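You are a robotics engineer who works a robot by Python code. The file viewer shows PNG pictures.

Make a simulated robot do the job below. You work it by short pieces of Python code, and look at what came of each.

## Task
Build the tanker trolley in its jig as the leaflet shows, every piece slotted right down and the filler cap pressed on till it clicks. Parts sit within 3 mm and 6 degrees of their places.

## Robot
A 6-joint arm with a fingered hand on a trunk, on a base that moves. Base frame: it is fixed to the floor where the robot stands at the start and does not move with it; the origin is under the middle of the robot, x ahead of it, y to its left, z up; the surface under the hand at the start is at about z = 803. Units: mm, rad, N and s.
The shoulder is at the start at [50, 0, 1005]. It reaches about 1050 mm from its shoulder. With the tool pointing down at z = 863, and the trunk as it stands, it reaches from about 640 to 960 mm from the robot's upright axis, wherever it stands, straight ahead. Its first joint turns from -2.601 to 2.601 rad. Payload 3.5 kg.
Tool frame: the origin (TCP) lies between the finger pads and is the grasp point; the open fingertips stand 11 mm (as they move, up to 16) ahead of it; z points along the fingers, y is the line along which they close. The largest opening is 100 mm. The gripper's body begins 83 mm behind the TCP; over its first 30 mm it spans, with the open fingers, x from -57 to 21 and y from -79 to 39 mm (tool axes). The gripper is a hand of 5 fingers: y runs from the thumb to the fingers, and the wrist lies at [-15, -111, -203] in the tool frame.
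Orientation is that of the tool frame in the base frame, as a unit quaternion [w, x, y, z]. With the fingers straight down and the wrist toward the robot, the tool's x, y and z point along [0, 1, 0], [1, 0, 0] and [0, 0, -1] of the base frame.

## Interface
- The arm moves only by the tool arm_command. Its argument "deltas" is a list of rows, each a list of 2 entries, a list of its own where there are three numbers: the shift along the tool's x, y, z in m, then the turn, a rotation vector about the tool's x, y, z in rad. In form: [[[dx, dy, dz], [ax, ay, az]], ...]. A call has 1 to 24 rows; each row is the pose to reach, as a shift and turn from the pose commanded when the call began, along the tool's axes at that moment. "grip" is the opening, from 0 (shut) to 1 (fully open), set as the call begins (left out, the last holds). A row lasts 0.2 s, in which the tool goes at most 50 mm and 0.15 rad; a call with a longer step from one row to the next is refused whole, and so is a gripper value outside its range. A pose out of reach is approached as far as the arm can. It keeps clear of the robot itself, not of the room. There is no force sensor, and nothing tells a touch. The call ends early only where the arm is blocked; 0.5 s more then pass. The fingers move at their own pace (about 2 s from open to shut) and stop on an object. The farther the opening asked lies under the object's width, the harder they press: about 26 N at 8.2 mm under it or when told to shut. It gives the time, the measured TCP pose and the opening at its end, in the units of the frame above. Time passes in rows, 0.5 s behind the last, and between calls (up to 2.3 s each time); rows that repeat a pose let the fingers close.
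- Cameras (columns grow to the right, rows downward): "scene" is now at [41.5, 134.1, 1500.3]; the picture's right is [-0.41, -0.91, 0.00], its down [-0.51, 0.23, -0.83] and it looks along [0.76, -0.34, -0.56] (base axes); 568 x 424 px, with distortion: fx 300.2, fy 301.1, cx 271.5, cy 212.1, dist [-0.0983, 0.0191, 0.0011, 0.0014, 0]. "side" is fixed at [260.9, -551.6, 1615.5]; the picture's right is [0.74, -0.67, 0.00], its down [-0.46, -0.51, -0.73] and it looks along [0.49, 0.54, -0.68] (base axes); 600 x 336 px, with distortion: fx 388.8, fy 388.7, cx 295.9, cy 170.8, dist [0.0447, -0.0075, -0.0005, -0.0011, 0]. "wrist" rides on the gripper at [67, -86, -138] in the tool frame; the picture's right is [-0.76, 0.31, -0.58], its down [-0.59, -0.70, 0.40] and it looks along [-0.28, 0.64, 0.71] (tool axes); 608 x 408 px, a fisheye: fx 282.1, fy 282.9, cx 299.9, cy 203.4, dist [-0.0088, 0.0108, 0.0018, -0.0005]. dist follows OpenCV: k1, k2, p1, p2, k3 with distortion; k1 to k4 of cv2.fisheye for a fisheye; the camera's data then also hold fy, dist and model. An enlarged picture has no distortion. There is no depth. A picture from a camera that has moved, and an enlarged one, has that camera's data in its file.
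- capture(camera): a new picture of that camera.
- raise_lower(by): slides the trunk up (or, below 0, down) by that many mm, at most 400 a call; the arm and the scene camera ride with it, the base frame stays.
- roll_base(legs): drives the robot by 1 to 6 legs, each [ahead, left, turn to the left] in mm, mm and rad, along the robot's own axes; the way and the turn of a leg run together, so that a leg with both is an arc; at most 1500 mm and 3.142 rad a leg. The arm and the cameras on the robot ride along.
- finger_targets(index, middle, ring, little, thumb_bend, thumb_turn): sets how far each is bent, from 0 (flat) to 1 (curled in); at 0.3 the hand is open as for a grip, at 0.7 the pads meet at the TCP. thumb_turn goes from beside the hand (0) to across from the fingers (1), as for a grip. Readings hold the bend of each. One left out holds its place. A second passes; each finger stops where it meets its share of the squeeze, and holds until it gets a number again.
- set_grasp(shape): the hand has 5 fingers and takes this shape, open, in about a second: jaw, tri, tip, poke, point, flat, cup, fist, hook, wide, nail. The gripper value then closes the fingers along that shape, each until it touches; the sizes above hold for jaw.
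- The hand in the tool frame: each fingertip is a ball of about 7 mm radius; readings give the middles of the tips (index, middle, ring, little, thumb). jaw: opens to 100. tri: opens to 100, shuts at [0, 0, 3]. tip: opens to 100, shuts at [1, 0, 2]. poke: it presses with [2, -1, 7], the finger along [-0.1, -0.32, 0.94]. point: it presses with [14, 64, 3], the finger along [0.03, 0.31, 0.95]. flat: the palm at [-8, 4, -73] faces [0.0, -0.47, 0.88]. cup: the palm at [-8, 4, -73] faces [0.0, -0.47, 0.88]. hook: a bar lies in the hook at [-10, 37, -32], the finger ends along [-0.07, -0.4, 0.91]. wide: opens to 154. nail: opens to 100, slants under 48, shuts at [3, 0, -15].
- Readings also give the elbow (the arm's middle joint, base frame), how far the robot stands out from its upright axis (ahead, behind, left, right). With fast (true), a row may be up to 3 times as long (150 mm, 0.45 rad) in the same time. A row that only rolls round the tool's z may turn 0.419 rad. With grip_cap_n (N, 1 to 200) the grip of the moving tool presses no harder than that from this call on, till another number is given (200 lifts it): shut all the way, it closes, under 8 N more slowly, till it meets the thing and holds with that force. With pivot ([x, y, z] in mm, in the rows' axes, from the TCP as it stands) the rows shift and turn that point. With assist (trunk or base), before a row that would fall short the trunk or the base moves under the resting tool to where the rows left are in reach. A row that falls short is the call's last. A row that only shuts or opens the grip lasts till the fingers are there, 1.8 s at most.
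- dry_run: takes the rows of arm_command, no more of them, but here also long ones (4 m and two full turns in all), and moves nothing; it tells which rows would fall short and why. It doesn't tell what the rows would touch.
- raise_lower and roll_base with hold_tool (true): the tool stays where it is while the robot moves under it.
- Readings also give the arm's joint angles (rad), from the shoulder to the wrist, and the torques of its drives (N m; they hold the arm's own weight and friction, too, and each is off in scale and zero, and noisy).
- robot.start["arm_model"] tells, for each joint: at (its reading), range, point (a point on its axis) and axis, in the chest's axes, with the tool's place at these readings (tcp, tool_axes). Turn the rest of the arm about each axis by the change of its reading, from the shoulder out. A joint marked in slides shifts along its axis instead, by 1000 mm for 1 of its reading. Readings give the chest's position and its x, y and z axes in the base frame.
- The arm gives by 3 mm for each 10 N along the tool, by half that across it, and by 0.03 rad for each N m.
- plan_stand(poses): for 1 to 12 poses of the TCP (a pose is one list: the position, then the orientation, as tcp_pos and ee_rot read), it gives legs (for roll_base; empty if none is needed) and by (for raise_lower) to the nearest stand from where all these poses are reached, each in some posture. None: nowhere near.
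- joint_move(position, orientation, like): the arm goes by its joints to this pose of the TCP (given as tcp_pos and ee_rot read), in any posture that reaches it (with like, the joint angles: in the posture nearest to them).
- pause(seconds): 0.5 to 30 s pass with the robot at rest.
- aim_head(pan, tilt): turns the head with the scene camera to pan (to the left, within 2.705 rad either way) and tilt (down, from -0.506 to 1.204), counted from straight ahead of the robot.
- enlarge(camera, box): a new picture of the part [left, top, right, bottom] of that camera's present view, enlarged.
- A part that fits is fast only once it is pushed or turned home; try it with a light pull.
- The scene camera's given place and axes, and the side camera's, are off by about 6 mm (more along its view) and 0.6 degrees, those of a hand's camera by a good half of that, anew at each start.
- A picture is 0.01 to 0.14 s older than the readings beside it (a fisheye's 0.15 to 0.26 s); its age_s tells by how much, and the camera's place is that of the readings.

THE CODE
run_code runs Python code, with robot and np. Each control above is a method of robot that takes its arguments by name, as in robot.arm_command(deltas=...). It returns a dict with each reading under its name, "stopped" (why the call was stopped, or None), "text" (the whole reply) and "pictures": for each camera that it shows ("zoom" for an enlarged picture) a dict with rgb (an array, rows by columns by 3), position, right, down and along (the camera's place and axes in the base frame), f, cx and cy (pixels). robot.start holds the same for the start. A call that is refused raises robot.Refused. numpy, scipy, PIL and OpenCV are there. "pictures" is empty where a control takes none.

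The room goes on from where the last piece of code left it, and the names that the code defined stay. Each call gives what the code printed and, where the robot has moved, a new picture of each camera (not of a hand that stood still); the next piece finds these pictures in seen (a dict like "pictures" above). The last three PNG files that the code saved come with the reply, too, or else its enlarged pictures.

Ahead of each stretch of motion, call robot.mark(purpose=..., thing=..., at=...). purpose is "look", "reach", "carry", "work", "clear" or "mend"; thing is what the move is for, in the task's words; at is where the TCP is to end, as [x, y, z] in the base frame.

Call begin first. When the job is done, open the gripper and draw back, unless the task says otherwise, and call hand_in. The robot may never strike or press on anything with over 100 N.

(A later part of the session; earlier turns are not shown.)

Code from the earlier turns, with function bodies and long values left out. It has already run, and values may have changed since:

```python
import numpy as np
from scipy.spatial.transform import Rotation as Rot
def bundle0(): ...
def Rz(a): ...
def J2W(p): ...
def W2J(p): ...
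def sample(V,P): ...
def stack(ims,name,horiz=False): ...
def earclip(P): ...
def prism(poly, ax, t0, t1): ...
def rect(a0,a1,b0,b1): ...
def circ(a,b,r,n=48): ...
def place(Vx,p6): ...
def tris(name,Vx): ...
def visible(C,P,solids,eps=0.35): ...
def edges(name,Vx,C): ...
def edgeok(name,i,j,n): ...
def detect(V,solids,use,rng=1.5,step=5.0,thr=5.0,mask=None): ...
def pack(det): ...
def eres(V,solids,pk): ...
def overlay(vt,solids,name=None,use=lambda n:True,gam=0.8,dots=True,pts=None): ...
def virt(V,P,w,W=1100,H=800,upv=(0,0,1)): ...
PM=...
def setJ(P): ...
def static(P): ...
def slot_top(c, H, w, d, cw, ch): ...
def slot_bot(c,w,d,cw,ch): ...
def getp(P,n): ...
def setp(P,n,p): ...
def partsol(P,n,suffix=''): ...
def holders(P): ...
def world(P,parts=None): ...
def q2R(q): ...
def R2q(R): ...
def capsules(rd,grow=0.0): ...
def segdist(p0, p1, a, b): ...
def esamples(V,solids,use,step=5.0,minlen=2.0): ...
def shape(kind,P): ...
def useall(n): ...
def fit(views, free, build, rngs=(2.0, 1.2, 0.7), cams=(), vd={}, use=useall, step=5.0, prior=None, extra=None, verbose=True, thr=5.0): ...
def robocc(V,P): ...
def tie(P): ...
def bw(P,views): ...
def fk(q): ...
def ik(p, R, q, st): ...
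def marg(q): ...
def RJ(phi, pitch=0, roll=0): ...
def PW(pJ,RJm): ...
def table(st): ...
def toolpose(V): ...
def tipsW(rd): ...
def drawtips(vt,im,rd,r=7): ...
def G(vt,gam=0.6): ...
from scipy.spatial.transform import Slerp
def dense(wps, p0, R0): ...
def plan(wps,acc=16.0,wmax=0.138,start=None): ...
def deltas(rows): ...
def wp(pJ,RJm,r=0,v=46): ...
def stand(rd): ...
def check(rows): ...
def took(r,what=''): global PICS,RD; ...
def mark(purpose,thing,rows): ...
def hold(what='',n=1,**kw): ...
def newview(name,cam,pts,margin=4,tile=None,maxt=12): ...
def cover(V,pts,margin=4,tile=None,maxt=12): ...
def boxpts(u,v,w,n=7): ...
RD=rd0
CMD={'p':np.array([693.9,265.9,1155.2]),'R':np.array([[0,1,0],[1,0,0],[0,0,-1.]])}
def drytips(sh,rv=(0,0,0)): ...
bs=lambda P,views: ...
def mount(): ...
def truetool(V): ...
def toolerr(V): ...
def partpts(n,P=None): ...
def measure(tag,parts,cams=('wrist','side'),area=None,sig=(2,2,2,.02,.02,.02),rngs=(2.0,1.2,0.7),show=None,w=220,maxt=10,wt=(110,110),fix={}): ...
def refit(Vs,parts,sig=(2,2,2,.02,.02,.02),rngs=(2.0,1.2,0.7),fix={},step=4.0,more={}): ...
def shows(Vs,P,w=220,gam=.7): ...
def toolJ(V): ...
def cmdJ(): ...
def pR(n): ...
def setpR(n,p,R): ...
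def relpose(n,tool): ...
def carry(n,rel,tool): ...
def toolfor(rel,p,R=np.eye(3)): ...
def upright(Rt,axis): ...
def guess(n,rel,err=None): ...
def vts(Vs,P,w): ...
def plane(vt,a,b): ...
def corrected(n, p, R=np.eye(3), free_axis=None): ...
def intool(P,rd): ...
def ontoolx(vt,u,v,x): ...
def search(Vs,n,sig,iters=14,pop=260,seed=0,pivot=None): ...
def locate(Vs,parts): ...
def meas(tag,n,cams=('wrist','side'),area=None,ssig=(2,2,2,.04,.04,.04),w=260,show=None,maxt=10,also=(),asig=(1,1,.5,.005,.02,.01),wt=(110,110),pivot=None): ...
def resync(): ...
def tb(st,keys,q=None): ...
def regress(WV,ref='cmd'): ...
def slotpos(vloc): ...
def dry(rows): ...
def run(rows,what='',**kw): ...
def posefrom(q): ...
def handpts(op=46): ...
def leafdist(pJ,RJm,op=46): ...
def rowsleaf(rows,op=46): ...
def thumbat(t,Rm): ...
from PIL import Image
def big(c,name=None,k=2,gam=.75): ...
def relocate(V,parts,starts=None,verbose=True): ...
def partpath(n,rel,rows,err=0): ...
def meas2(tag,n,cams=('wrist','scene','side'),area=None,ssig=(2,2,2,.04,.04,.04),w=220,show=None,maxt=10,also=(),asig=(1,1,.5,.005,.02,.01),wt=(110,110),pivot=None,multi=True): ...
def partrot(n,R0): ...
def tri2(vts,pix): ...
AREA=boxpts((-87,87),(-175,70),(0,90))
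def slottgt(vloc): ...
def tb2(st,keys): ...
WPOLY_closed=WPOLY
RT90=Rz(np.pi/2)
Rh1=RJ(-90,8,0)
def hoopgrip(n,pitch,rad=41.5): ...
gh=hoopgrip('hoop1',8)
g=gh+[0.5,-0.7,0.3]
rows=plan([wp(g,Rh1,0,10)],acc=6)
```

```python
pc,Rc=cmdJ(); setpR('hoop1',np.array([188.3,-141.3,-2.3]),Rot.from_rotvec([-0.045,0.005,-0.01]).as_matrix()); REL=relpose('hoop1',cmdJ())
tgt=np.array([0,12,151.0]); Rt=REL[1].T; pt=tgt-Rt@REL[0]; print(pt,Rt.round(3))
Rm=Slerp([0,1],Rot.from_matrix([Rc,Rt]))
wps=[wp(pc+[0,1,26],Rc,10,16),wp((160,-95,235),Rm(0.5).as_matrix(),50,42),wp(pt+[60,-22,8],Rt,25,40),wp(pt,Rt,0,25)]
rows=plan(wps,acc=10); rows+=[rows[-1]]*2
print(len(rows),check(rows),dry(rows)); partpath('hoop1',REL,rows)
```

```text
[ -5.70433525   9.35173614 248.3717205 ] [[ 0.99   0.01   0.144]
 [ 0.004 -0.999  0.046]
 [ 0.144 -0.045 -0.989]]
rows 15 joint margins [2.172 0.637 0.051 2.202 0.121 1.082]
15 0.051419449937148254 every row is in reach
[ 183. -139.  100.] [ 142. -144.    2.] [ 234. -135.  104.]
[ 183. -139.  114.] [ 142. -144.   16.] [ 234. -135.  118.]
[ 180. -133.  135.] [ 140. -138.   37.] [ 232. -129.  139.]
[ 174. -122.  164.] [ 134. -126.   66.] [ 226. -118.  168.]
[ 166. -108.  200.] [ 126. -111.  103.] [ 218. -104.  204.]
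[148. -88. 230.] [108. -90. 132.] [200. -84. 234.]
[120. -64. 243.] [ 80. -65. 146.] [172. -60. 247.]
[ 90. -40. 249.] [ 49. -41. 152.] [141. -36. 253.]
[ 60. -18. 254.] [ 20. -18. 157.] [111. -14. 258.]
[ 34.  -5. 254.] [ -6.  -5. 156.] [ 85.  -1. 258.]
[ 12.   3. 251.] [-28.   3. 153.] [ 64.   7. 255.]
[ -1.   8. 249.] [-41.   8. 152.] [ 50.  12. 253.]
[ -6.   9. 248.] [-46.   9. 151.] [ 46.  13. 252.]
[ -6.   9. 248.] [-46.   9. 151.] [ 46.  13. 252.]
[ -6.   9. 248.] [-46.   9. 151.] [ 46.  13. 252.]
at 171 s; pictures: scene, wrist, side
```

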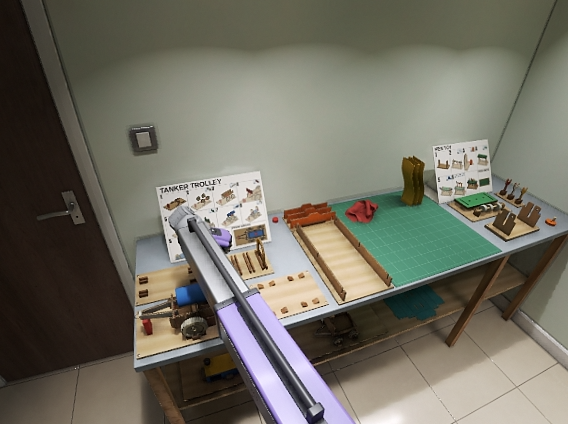

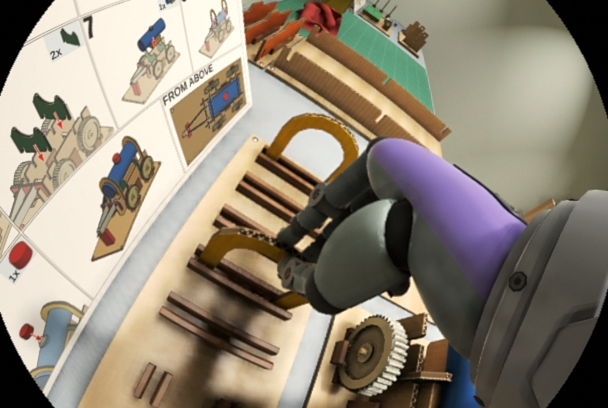

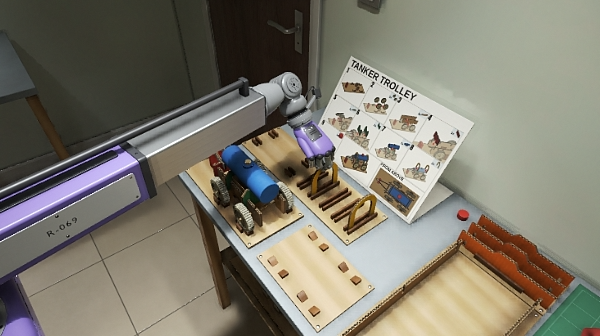

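```python
rows=plan([wp(pc+[0,1,24],Rc,8,14),wp(pc+[-3,5,45],Rc,0,16)],acc=8); rows+=[rows[-1]]
mark('carry','yellow hoop',J2W(np.array([-5.7,17,157.]))); r=run(rows,'lift hoop 1')
carry('hoop1',REL,cmdJ())
Vs=meas2('hoop1lift','hoop1',cams=('wrist','side'),area=boxpts((110,265),(-330,-60),(0,100)),ssig=(2,4,2,.08,.04,.08),w=200,multi=False)
```

```text
lift hoop 1 t 172.0 stopped None | J [ 180.  -135.   140.4] err [-0.  -0.4  0.2] [-0.0024 -0.0027  0.0023] grip 4.2 chest z 1134.4
   tips [[7.6, 11.0, 3.5], [-6.9, 4.7, 3.4], [-22.9, -19.9, -54.9], [-31.7, -17.6, -62.9], [3.5, -8.1, 2.1]] 
   torq [0.15, 21.7, -0.45, 1.07, -0.75, -0.08, 0.01] q [-0.113, 1.592, 0.0, 0.274, -0.66, -1.59, 1.794]
search [np.float64(0.709), np.float64(0.706), np.float64(0.697), np.float64(0.674)] [ 1.658  0.955  0.974  0.111 -0.044 -0.287]
hoop1lift_wrist n 2034 med|r| 0.61 in 0.69 d [-0.6609  1.1414  3.5116  0.0014  0.0016 -0.0004]
hoop1lift_side n 2503 med|r| 0.35 in 0.88 d [ 0.0178 -0.0152 -0.015   0.     -0.      0.0002]
hoop1 [ 190.68 -129.48   44.04] [ 0.06   -0.0432 -0.2918] sd [0.1, 0.12, 0.15, 0.0019, 0.0019, 0.0026] [173, 155]
true tool [ 179.44 -135.59  136.75] minus cmd [-0.64 -1.08 -3.37] [-0.0005 -0.0019  0.003 ]
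at 172 s; pictures: scene, wrist, side, a.png, b.png
```

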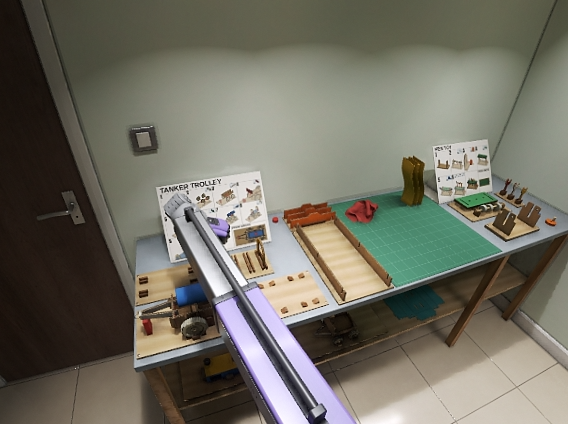

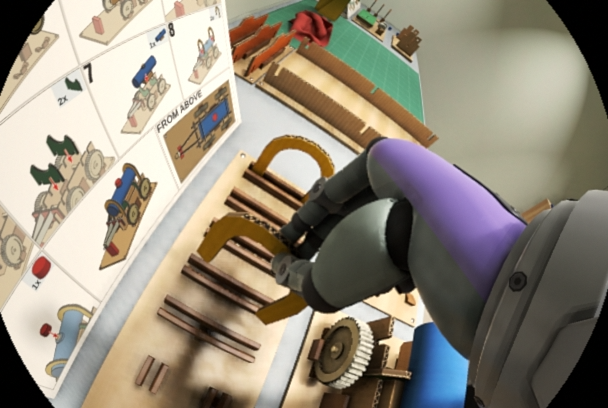

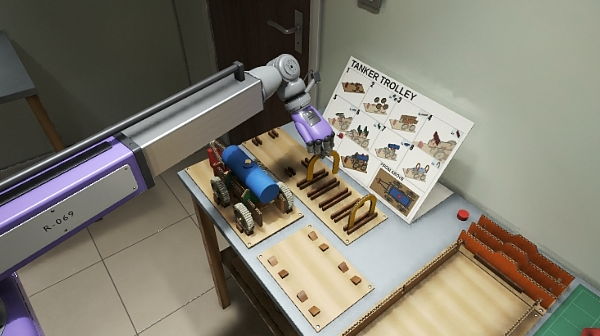

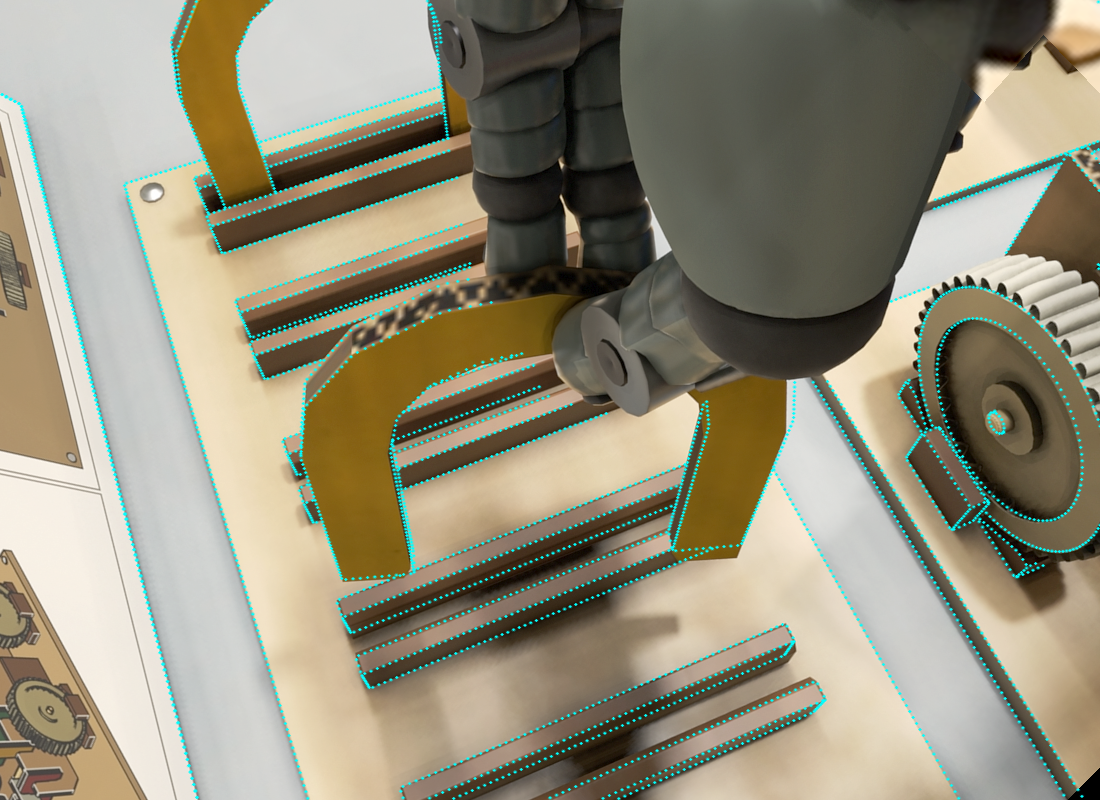

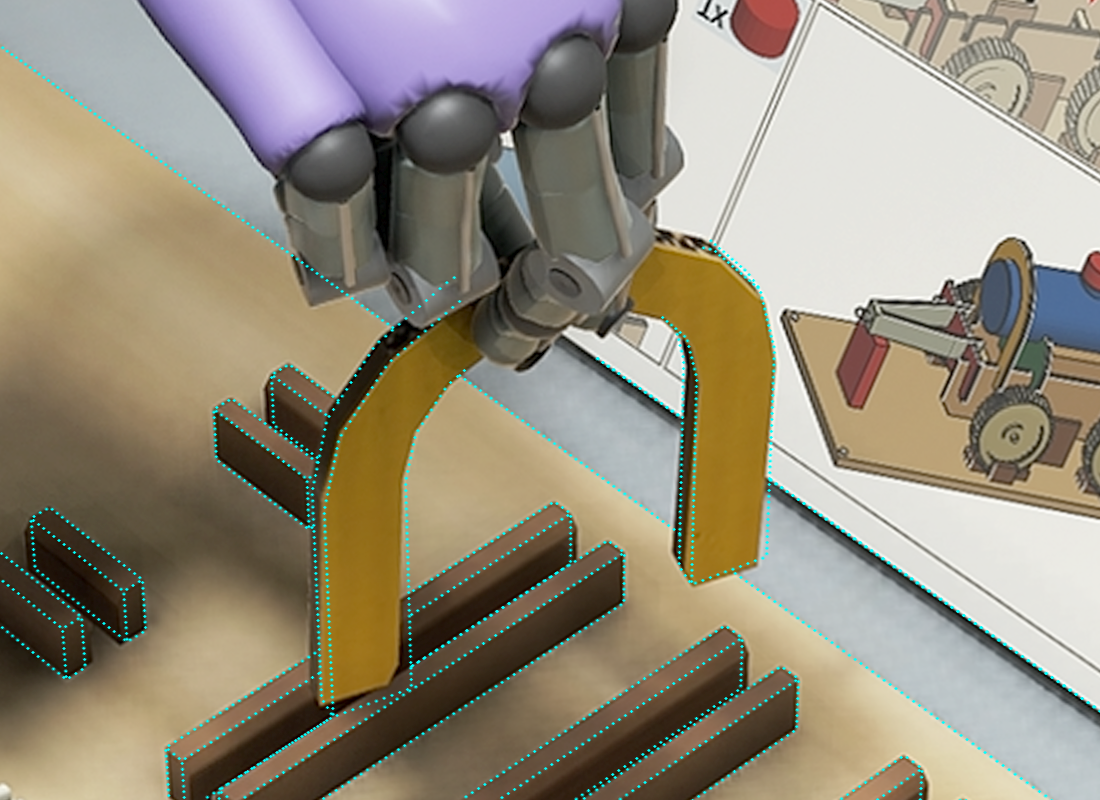

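```python
refit([Vs[0]],['hoop1'],sig=(2,2,2,.03,.03,.03),rngs=(2,1.2,.7),step=3.0); relW=relpose('hoop1',toolJ(Vs[0])); shows([Vs[0]],partpts('hoop1').mean(0),200); Image.open('a.png').save('c.png')
carry('hoop1',relW,cmdJ()); print('wrist says',pR('hoop1')[0].round(1),partrot('hoop1',np.eye(3)))
search([Vs[1]],'hoop1',(1.5,1.5,1.5,.02,.02,.03)); refit([Vs[1]],['hoop1'],sig=(1,1,1,.01,.01,.02),rngs=(1.2,.7,.6),step=3.0); shows([Vs[1]],partpts('hoop1').mean(0),200)
```

```text
hoop1lift_wrist n 2064 med|r| 0.56 in 0.71 d [-0.7526  1.0229  3.5191  0.0017  0.0014 -0.0002]
hoop1 [ 191.4  -129.18   40.33] [ 0.0814 -0.0429 -0.3209] sd [0.09, 0.09, 0.2, 0.0018, 0.0019, 0.0024] [190]
true tool [ 179.51 -135.62  136.76] minus cmd [-0.57 -1.11 -3.36] [-0.0003 -0.0016  0.0028]
wrist says [ 191.8 -128.1   43.7] [ 0.0814 -0.0414 -0.3238]
search [np.float64(0.807), np.float64(0.807), np.float64(0.807), np.float64(0.806)] [-0.42   0.233 -0.321  0.013  0.014  0.005]
hoop1lift_side n 2556 med|r| 0.33 in 0.9 d [ 0.0116 -0.0144 -0.0269  0.     -0.      0.0002]
hoop1 [ 190.23 -126.98   42.86] [ 0.0886 -0.0177 -0.3209] sd [0.44, 0.47, 0.6, 0.0027, 0.003, 0.0024] [202]
at 172 s; pictures: c.png, a.png
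```

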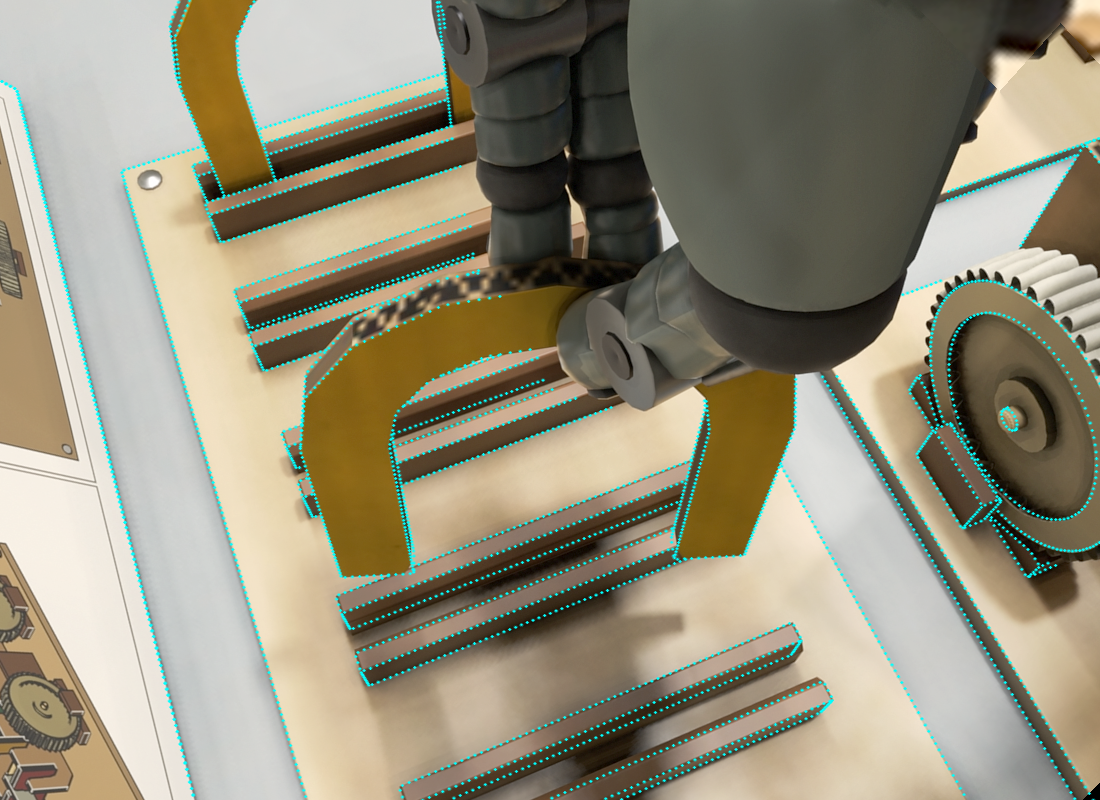

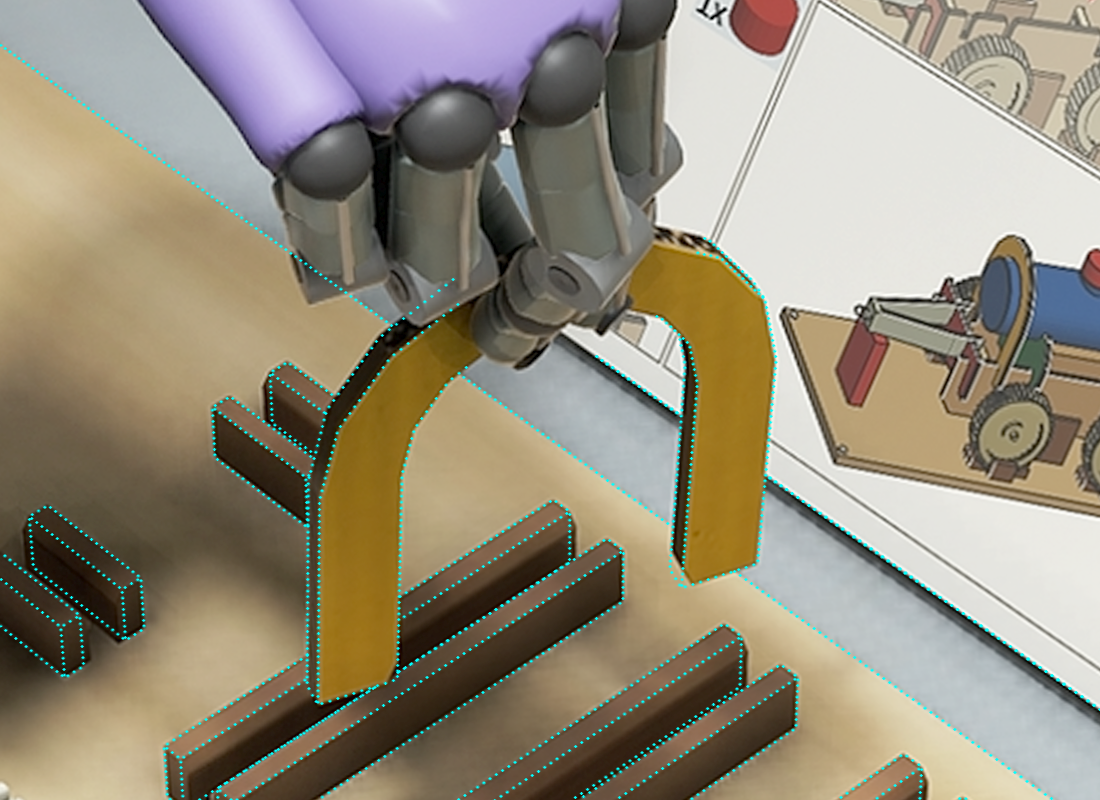

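```python
setpR('hoop1',np.array([190.8,-127.6,43.2]),Rot.from_rotvec([0.085,-0.028,-0.322]).as_matrix())
pc,Rc=cmdJ(); REL=relpose('hoop1',cmdJ())
tgt=np.array([0,14,151.0]); Rt=REL[1].T; pt=tgt-Rt@REL[0]; print(pt,Rt.round(3))
Rm=Slerp([0,1],Rot.from_matrix([Rc,Rt]))
wps=[wp((155,-90,238),Rm(0.5).as_matrix(),50,42),wp(pt+[60,-22,9],Rt,25,40),wp(pt,Rt,0,25)]
rows=plan(wps,acc=10); rows+=[rows[-1]]*2
print(len(rows),check(rows),dry(rows)); partpath('hoop1',REL,rows)
r=run(rows,'carry hoop 1')
carry('hoop1',REL,cmdJ())
Vs=meas2('hoop1hov','hoop1',area=AREA,ssig=(3,4,2,.06,.04,.1),also=('tank','rail1','rail2'),w=260,show=J2W(np.array([0,14,165.])))
```

```text
[ -6.62528117  12.61219895 248.51947652] [[ 0.941  0.317  0.118]
 [ 0.324 -0.945 -0.043]
 [ 0.098  0.079 -0.992]]
rows 14 joint margins [2.135 0.649 0.055 2.117 0.25  1.207]
14 0.05490114748233221 every row is in reach
[ 179. -133.  144.] [ 143. -147.   46.] [ 234. -110.  148.]
[ 176. -127.  157.] [ 139. -141.   59.] [ 230. -106.  161.]
[ 171. -118.  177.] [ 134. -130.   79.] [225. -99. 181.]
[ 162. -104.  206.] [ 125. -114.  108.] [217. -88. 210.]
[144. -83. 233.] [105. -91. 135.] [198. -71. 237.]
[116. -59. 245.] [ 77. -65. 148.] [169. -50. 250.]
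[ 86. -35. 251.] [ 47. -39. 154.] [139. -29. 255.]
[ 57. -14. 256.] [ 18. -15. 158.] [109. -11. 260.]
[ 32.  -1. 254.] [ -8.  -3. 157.] [ 84.   1. 258.]
[ 11.   6. 251.] [-29.   5. 154.] [ 63.   9. 255.]
[ -2.  11. 249.] [-42.  10. 152.] [ 50.  14. 253.]
[ -7.  13. 249.] [-46.  11. 151.] [ 46.  15. 252.]
[ -7.  13. 249.] [-46.  11. 151.] [ 46.  15. 252.]
[ -7.  13. 249.] [-46.  11. 151.] [ 46.  15. 252.]
carry hoop 1 t 175.1 stopped None | J [ -5.   12.7 249.2] err [1.7 0.1 0.6] [-0.0023  0.0047 -0.0043] grip 3.7 chest z 1134.4
   tips [[7.4, 8.9, 1.2], [-7.3, 5.7, 4.1], [-22.9, -19.9, -54.9], [-31.7, -17.6, -62.9], [-0.4, -8.5, 3.3]] 
   torq [0.37, 17.2, -0.49, 5.68, -0.77, 0.03, 0.04] q [-0.424, 1.763, 0.0, 0.131, -0.744, -1.759, 1.635]
search [np.float64(0.707), np.float64(0.706), np.float64(0.706), np.float64(0.706)] [-1.31  -2.346 -0.049 -0.071  0.032  0.105]
hoop1hov_wrist n 2586 med|r| 0.55 in 0.74 d [ 0.4383 -1.4238  2.3542  0.0014  0.0024 -0.002 ]
hoop1hov_scene n 1886 med|r| 0.25 in 0.91 d [ 0.2324  0.8337  0.061  -0.      0.0002  0.0004]
hoop1hov_side n 2767 med|r| 0.46 in 0.83 d [ 0.0475 -0.0396 -0.0383 -0.     -0.     -0.    ]
hoop1 [ -3.27   6.37 150.  ] [-0.0687  0.0304  0.0989] sd [0.07, 0.1, 0.17, 0.0018, 0.0018, 0.002] [186, 0, 79]
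tank [ -0.26 -59.57  70.7 ] [0.0067 0.0039 1.5766] sd [0.1, 0.1, 0.08, 0.0017, 0.002, 0.0006] [139, 142, 280]
rail1 [35.39  0.04 23.84] [-0.0003  0.0003  0.0023] sd [0.09, 0.12, 0.22, 0.0018, 0.0018, 0.0005] [144, 35, 93]
rail2 [-35.69   0.46  24.51] [0.0001 0.0029 0.0014] sd [0.09, 0.09, 0.12, 0.0012, 0.0018, 0.0005] [79, 90, 218]
true tool [ -5.53  10.75 247.96] minus cmd [ 1.09 -1.87 -0.56] [ 0.0017  0.0026 -0.0024]
at 175 s; pictures: scene, wrist, side, a.png, b.png, c.png
```

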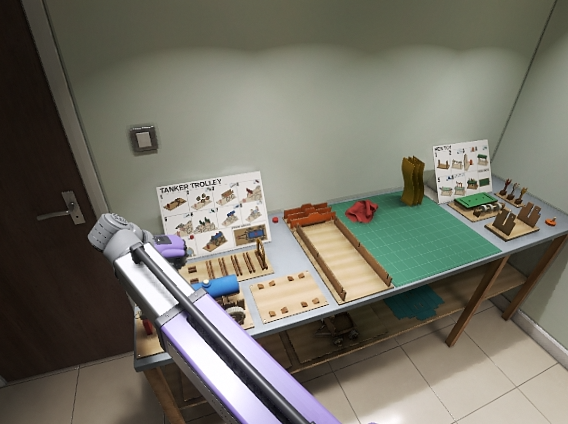

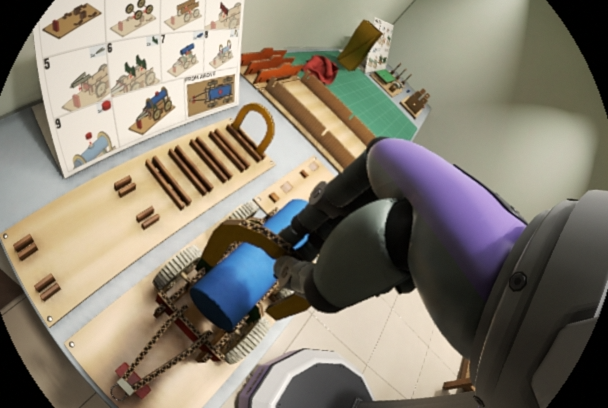

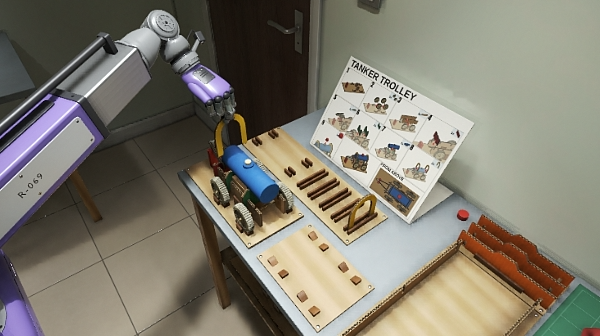

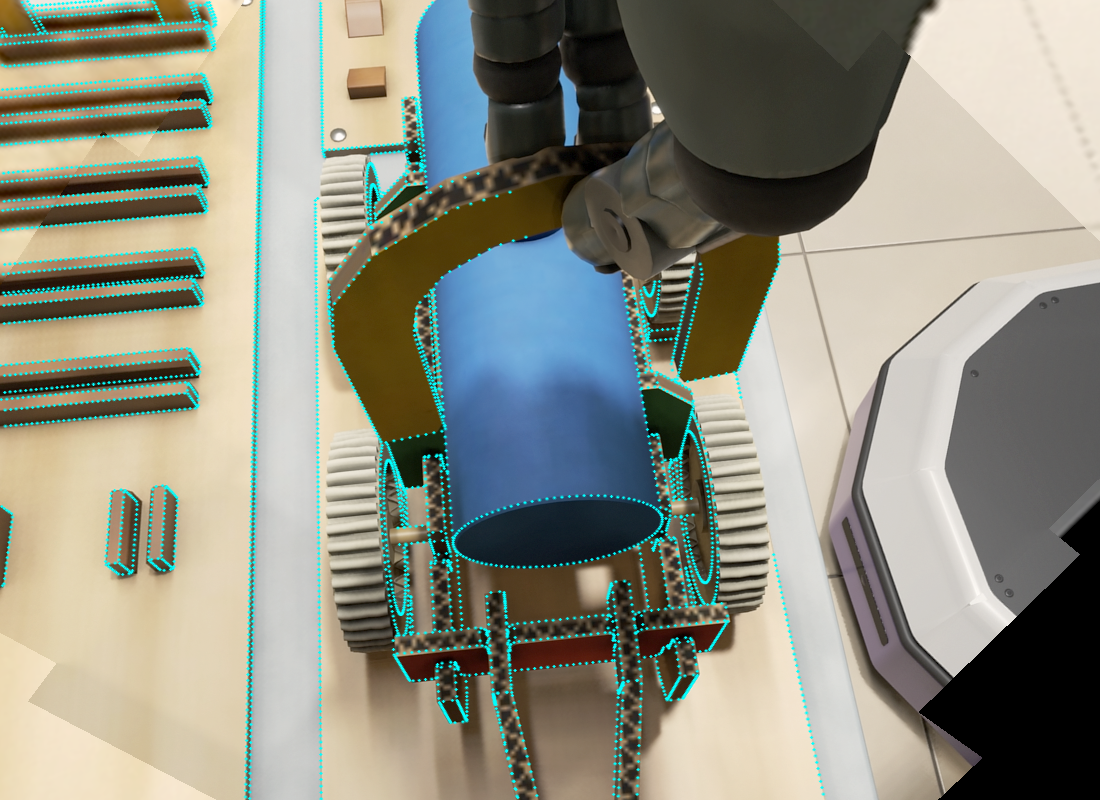

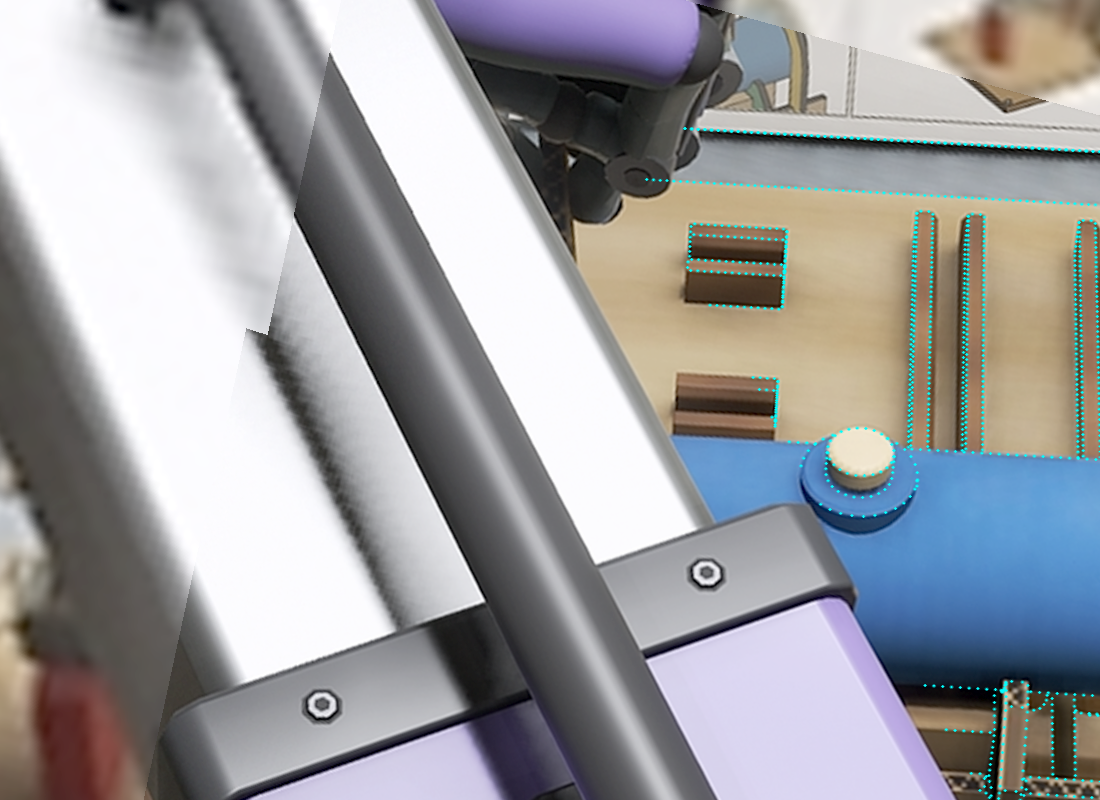

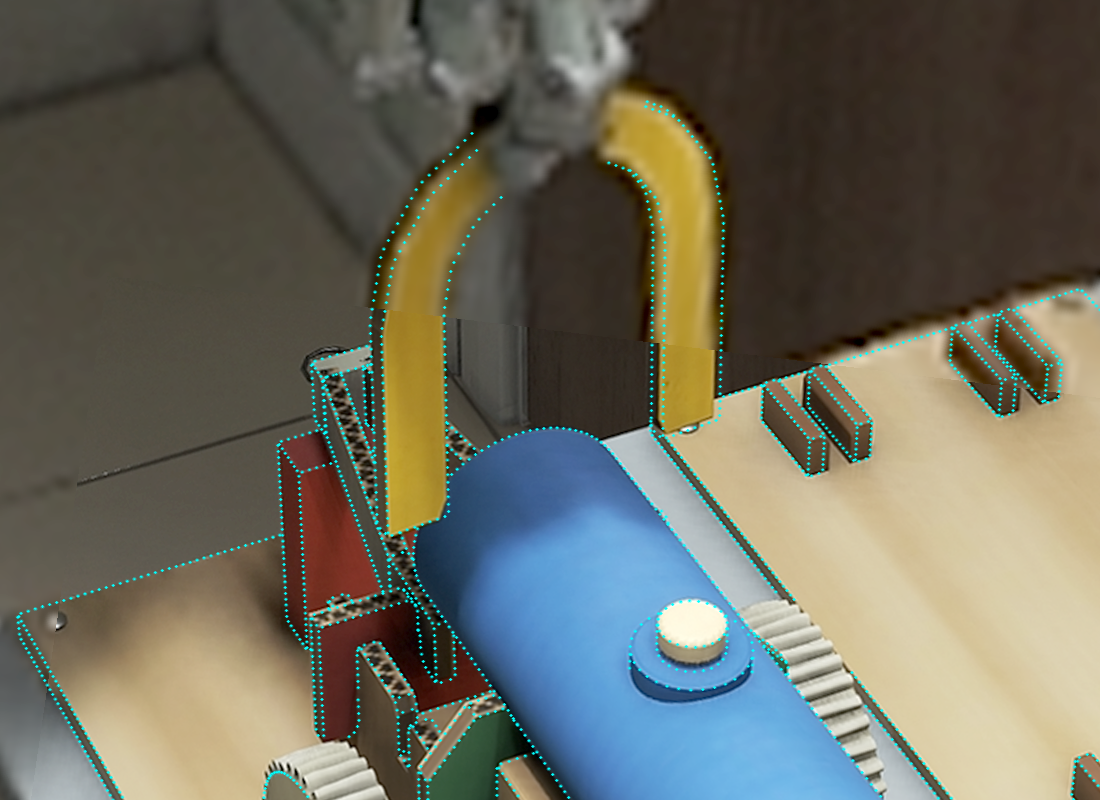

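```python
c,Rt,s=slottgt(17.922); print(s.round(2))
def tankaxis(v):
    p,R=pR('tank'); a=p+R@np.array([0,0,PM['t_z']]); d=R[:,0]; return a+d*(v-a[1])/d[1]
print(tankaxis(18))
uc=tankaxis(18)[0]
p1,R1=corrected('hoop1',(uc,c[1],143),Rt); p2=p1-[0,0,17]
REL=relpose('hoop1',cmdJ())
rows=plan([wp(p1,R1,4,8),wp(p2,R1,0,8)],acc=5); rows+=[rows[-1]]*2
print(len(rows),check(rows)); r=run(rows,'hoop 1 lower')
carry('hoop1',REL,cmdJ())
AREA1=boxpts((-75,75),(-40,70),(20,150))
Vs=meas2('hoop1in','hoop1',cams=('wrist','side'),area=AREA1,ssig=(2,3,2,.04,.03,.06),w=220,show=J2W(np.array([0,14,145.])),multi=False)
```

```text
[[-35.58  18.37  70.63]
 [ 35.36  17.97  69.96]]
[ -0.42021144  18.         114.32197628]
rows 10 joint margins [2.135 0.65  0.134 2.12  0.229 1.217]
10 0.1341274492892185
hoop 1 lower t 177.2 stopped None | J [ -6.9  19.2 224.4] err [-0.4  1.  -0.2] [0.0006 0.0014 0.0028] grip 4.1 chest z 1134.5
   tips [[7.8, 9.3, 2.0], [-5.6, 4.9, 3.6], [-22.9, -19.9, -54.9], [-31.7, -17.6, -62.9], [-0.1, -10.6, 3.3]] 
   torq [0.45, 17.39, -0.57, 4.51, -0.7, 0.0, 0.09] q [-0.421, 1.731, 0.0, 0.131, -0.688, -1.756, 1.778]
search [np.float64(0.77), np.float64(0.77), np.float64(0.77), np.float64(0.77)] [ 1.708  1.338  0.994 -0.001 -0.037  0.073]
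hoop1in_wrist n 1841 med|r| 0.79 in 0.67 d [-0.9779 -2.9292  1.7561  0.0018  0.0011  0.    ]
hoop1in_side n 1931 med|r| 0.52 in 0.83 d [ 0.008  -0.0314  0.0257  0.      0.      0.    ]
hoop1 [  3.69  19.63 127.01] [ 0.0015 -0.0414  0.0675] sd [0.08, 0.13, 0.11, 0.0018, 0.0018, 0.0017] [161, 209]
true tool [ -5.61  16.52 224.14] minus cmd [ 0.86 -1.62 -0.44] [0.0033 0.0023 0.0014]
at 177 s; pictures: scene, wrist, side, a.png, b.png
```

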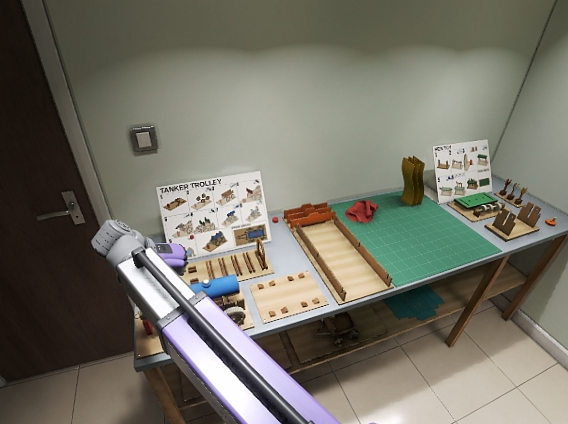

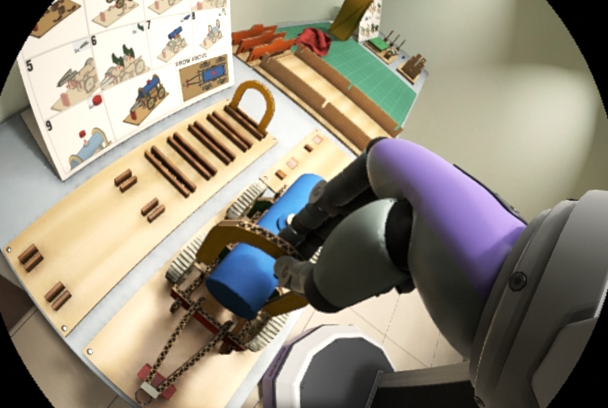

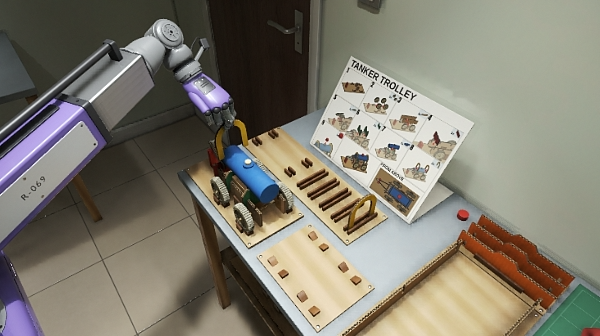

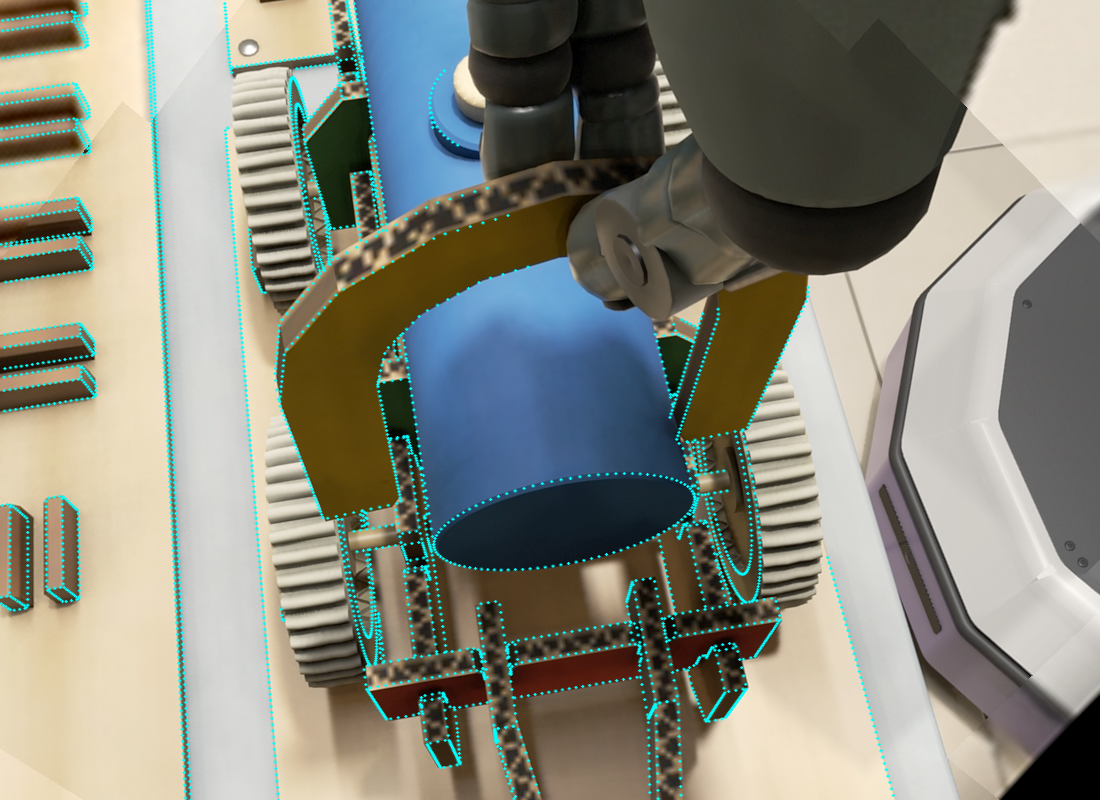

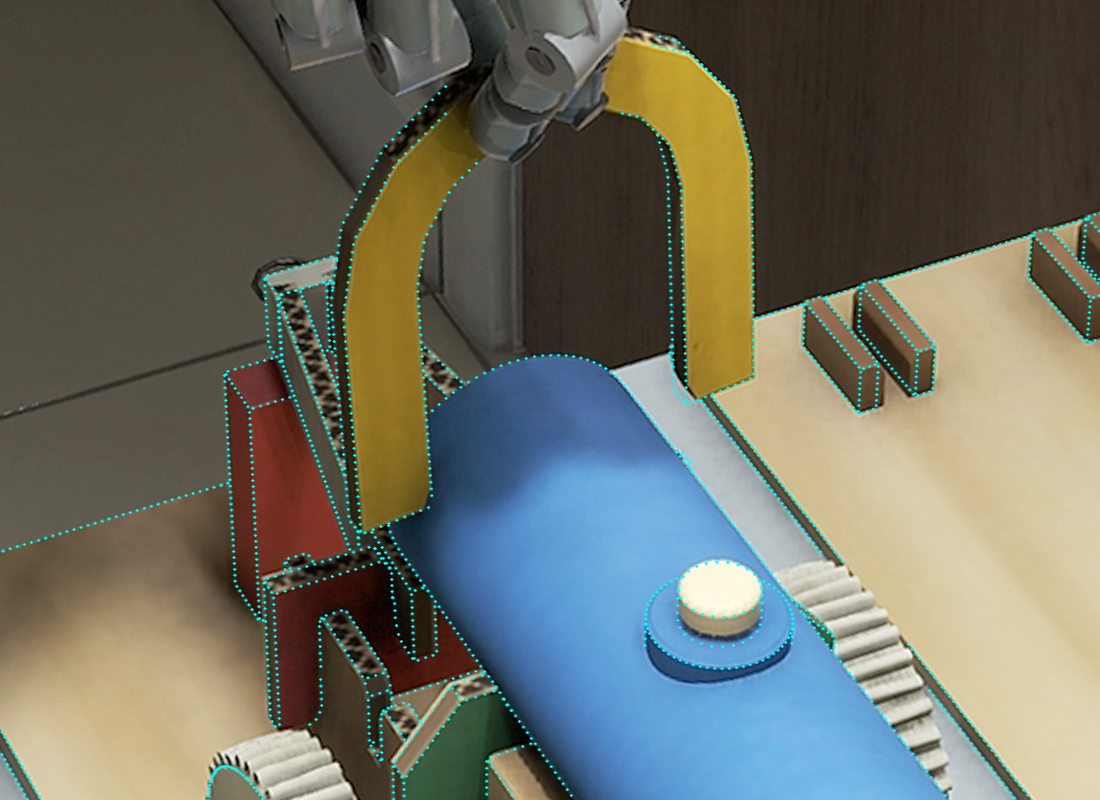

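```python
Rff=Rz(-0.025)@Rt
p1,R1=corrected('hoop1',(uc,c[1],123),Rff); p2=p1-[0,0,123-81]
REL=relpose('hoop1',cmdJ())
rows=plan([wp(p1,R1,2,5),wp(p1-[0,0,14],R1,0,7),wp(p2,R1,0,10)],acc=5); rows+=[rows[-1]]*2
print(len(rows),check(rows)); r=run(rows,'hoop 1 lower 2')
carry('hoop1',REL,cmdJ())
Vs=meas2('hoop1in2','hoop1',cams=('wrist','side'),area=AREA1,ssig=(2,3,2,.04,.03,.06),also=('tank','rail1','rail2'),w=200,show=J2W(np.array([0,14,115.])),multi=False); print(slottgt(17.922)[2].round(2))
```

```text
rows 13 joint margins [2.14  0.682 0.136 2.172 0.17  1.12 ]
13 0.1361466906298356
hoop 1 lower 2 t 179.9 stopped None | J [ -5.4  17.4 178.3] err [ 1.2 -0.2 -0.7] [-0.0013  0.0013  0.0004] grip 4.7 chest z 1134.4
   tips [[7.8, 9.3, 2.0], [-7.1, 4.8, 3.8], [-22.9, -19.9, -54.9], [-31.7, -17.6, -62.9], [1.3, -9.4, 3.3]] 
   torq [0.12, 18.06, -0.49, 2.49, -0.69, -0.2, 0.05] q [-0.414, 1.658, 0.0, 0.145, -0.661, -1.787, 1.878]
search [np.float64(0.785), np.float64(0.785), np.float64(0.785), np.float64(0.784)] [-0.519 -0.303  0.144  0.006  0.012 -0.043]
hoop1in2_wrist n 2274 med|r| 0.62 in 0.74 d [ 0.0018 -2.7921  2.6921 -0.      0.0013 -0.0013]
hoop1in2_side n 2336 med|r| 0.54 in 0.84 d [ 0.024  -0.0408  0.0264  0.     -0.      0.0001]
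hoop1 [-1.43 18.11 81.06] [ 0.0043  0.0088 -0.0752] sd [0.09, 0.11, 0.11, 0.0016, 0.0019, 0.002] [156, 173]
tank [  0.03 -59.6   70.47] [ 0.0039 -0.0026  1.5775] sd [0.06, 0.08, 0.06, 0.0012, 0.0012, 0.0005] [188, 257]
rail1 [35.45 -0.1  23.91] [-0.0005 -0.002   0.002 ] sd [0.06, 0.14, 0.26, 0.0019, 0.0014, 0.0004] [161, 94]
rail2 [-36.21   0.34  24.43] [-0.0005  0.0116  0.0023] sd [0.12, 0.12, 0.14, 0.0014, 0.0022, 0.0005] [69, 194]
true tool [ -6.54  15.85 178.21] minus cmd [ 0.09 -1.71 -0.7 ] [ 0.0015  0.0008 -0.0011]
[[-35.72  18.28  70.54]
 [ 35.32  17.85  70.02]]
at 180 s; pictures: scene, wrist, side, a.png, b.png
```

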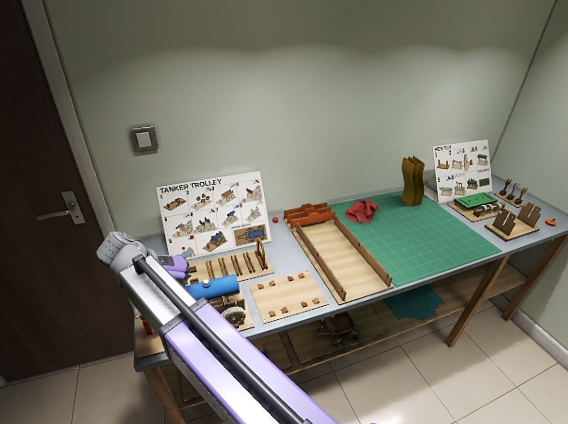

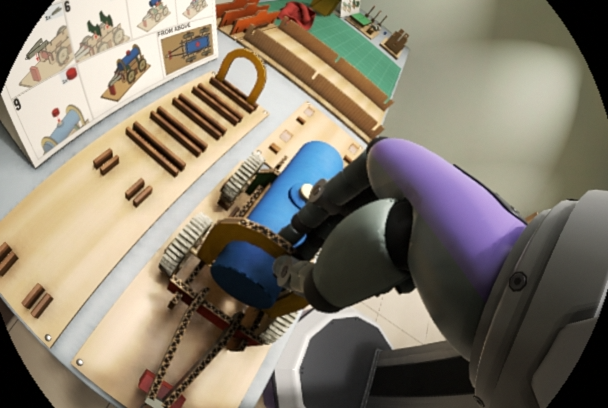

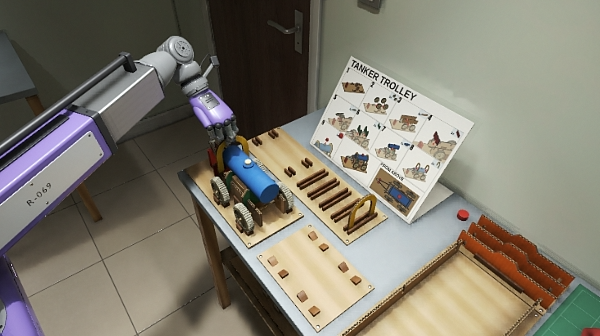

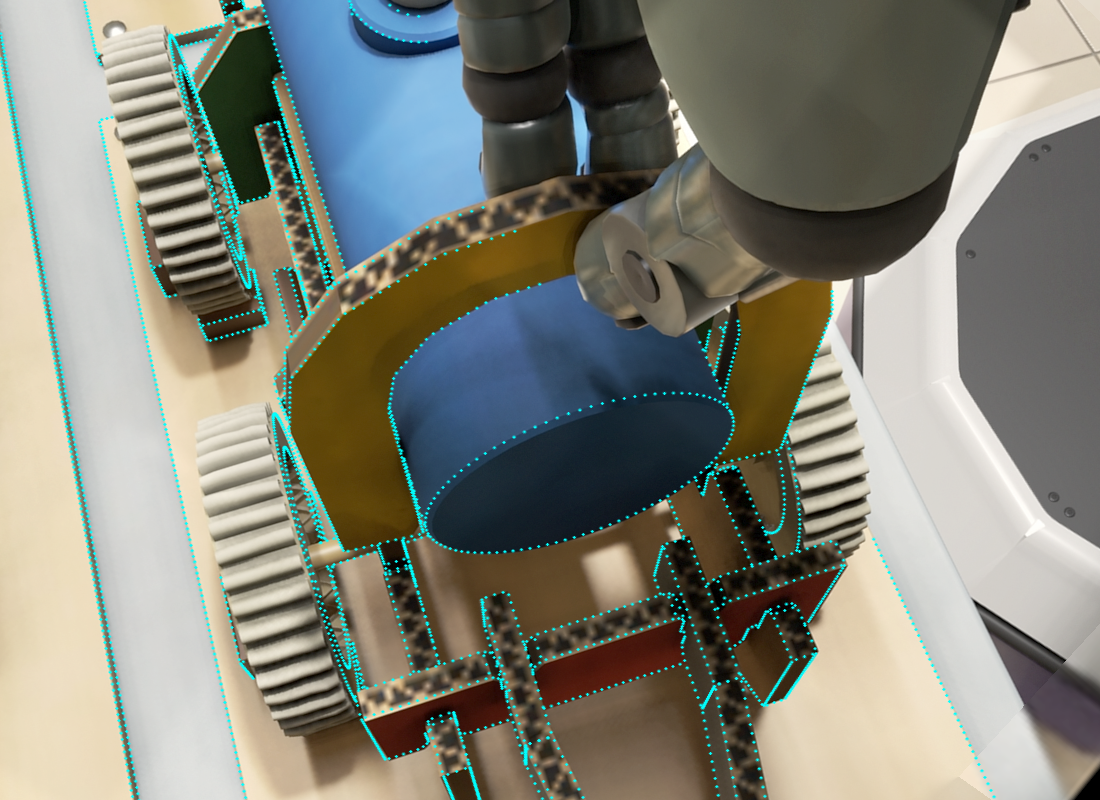

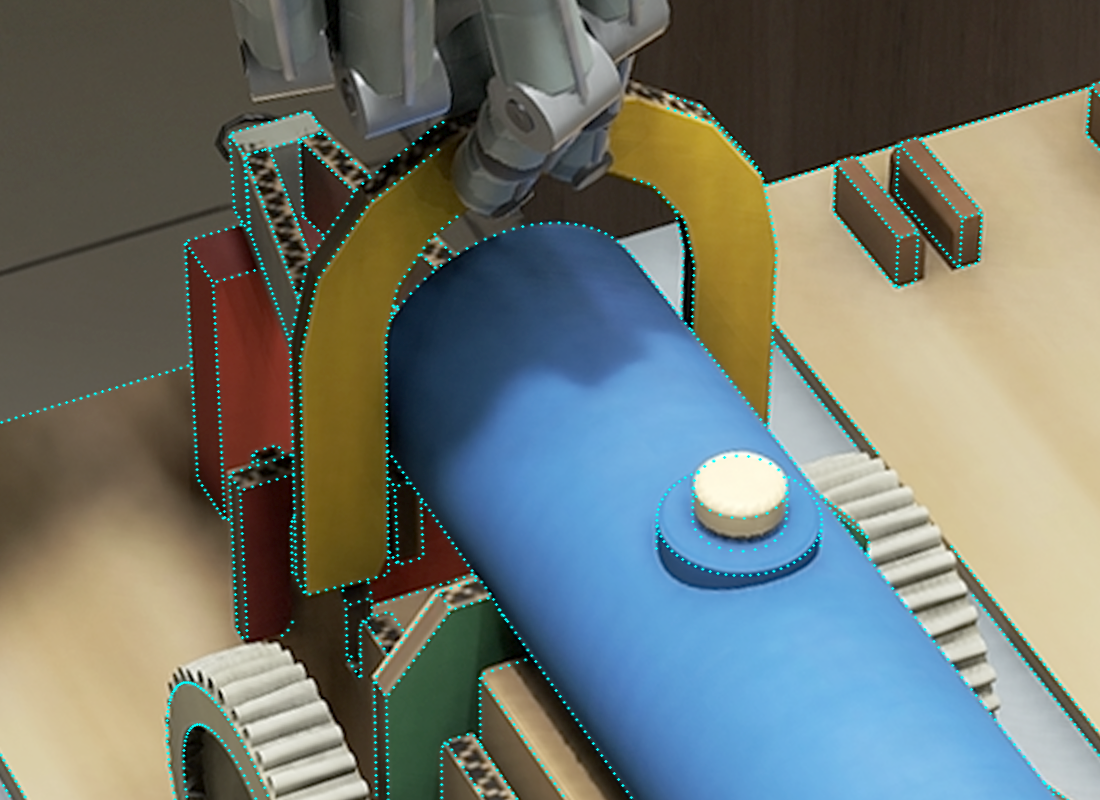

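```python
c,Rt,s=slottgt(17.922); uc=tankaxis(18)[0]
p1,R1=corrected('hoop1',(uc-0.3,c[1],80),Rt); p2=p1-[0,0,80-70.5]
REL=relpose('hoop1',cmdJ())
rows=plan([wp(p1,R1,0,8),wp(p2,R1,0,5)],acc=8); rows+=[rows[-1]]
print(len(rows),check(rows),[(W2J(p).round(1).tolist(),round(Rot.from_matrix(R@CMD['R'].T).magnitude(),3)) for p,R in rows])
```

```text
rows 7 joint margins [2.143 0.754 0.138 2.187 0.224 1.126]
7 0.13802385896041494 [([-6.6, 17.6, 178.8], 0.009), ([-6.7, 17.6, 178.4], 0.035), ([-6.8, 17.6, 177.9], 0.063), ([-6.8, 17.6, 175.3], 0.07), ([-6.8, 17.6, 171.0], 0.07), ([-6.8, 17.6, 168.3], 0.07), ([-6.8, 17.6, 168.3], 0.07)]
at 180 s; pictures: none, as the robot has not moved
```

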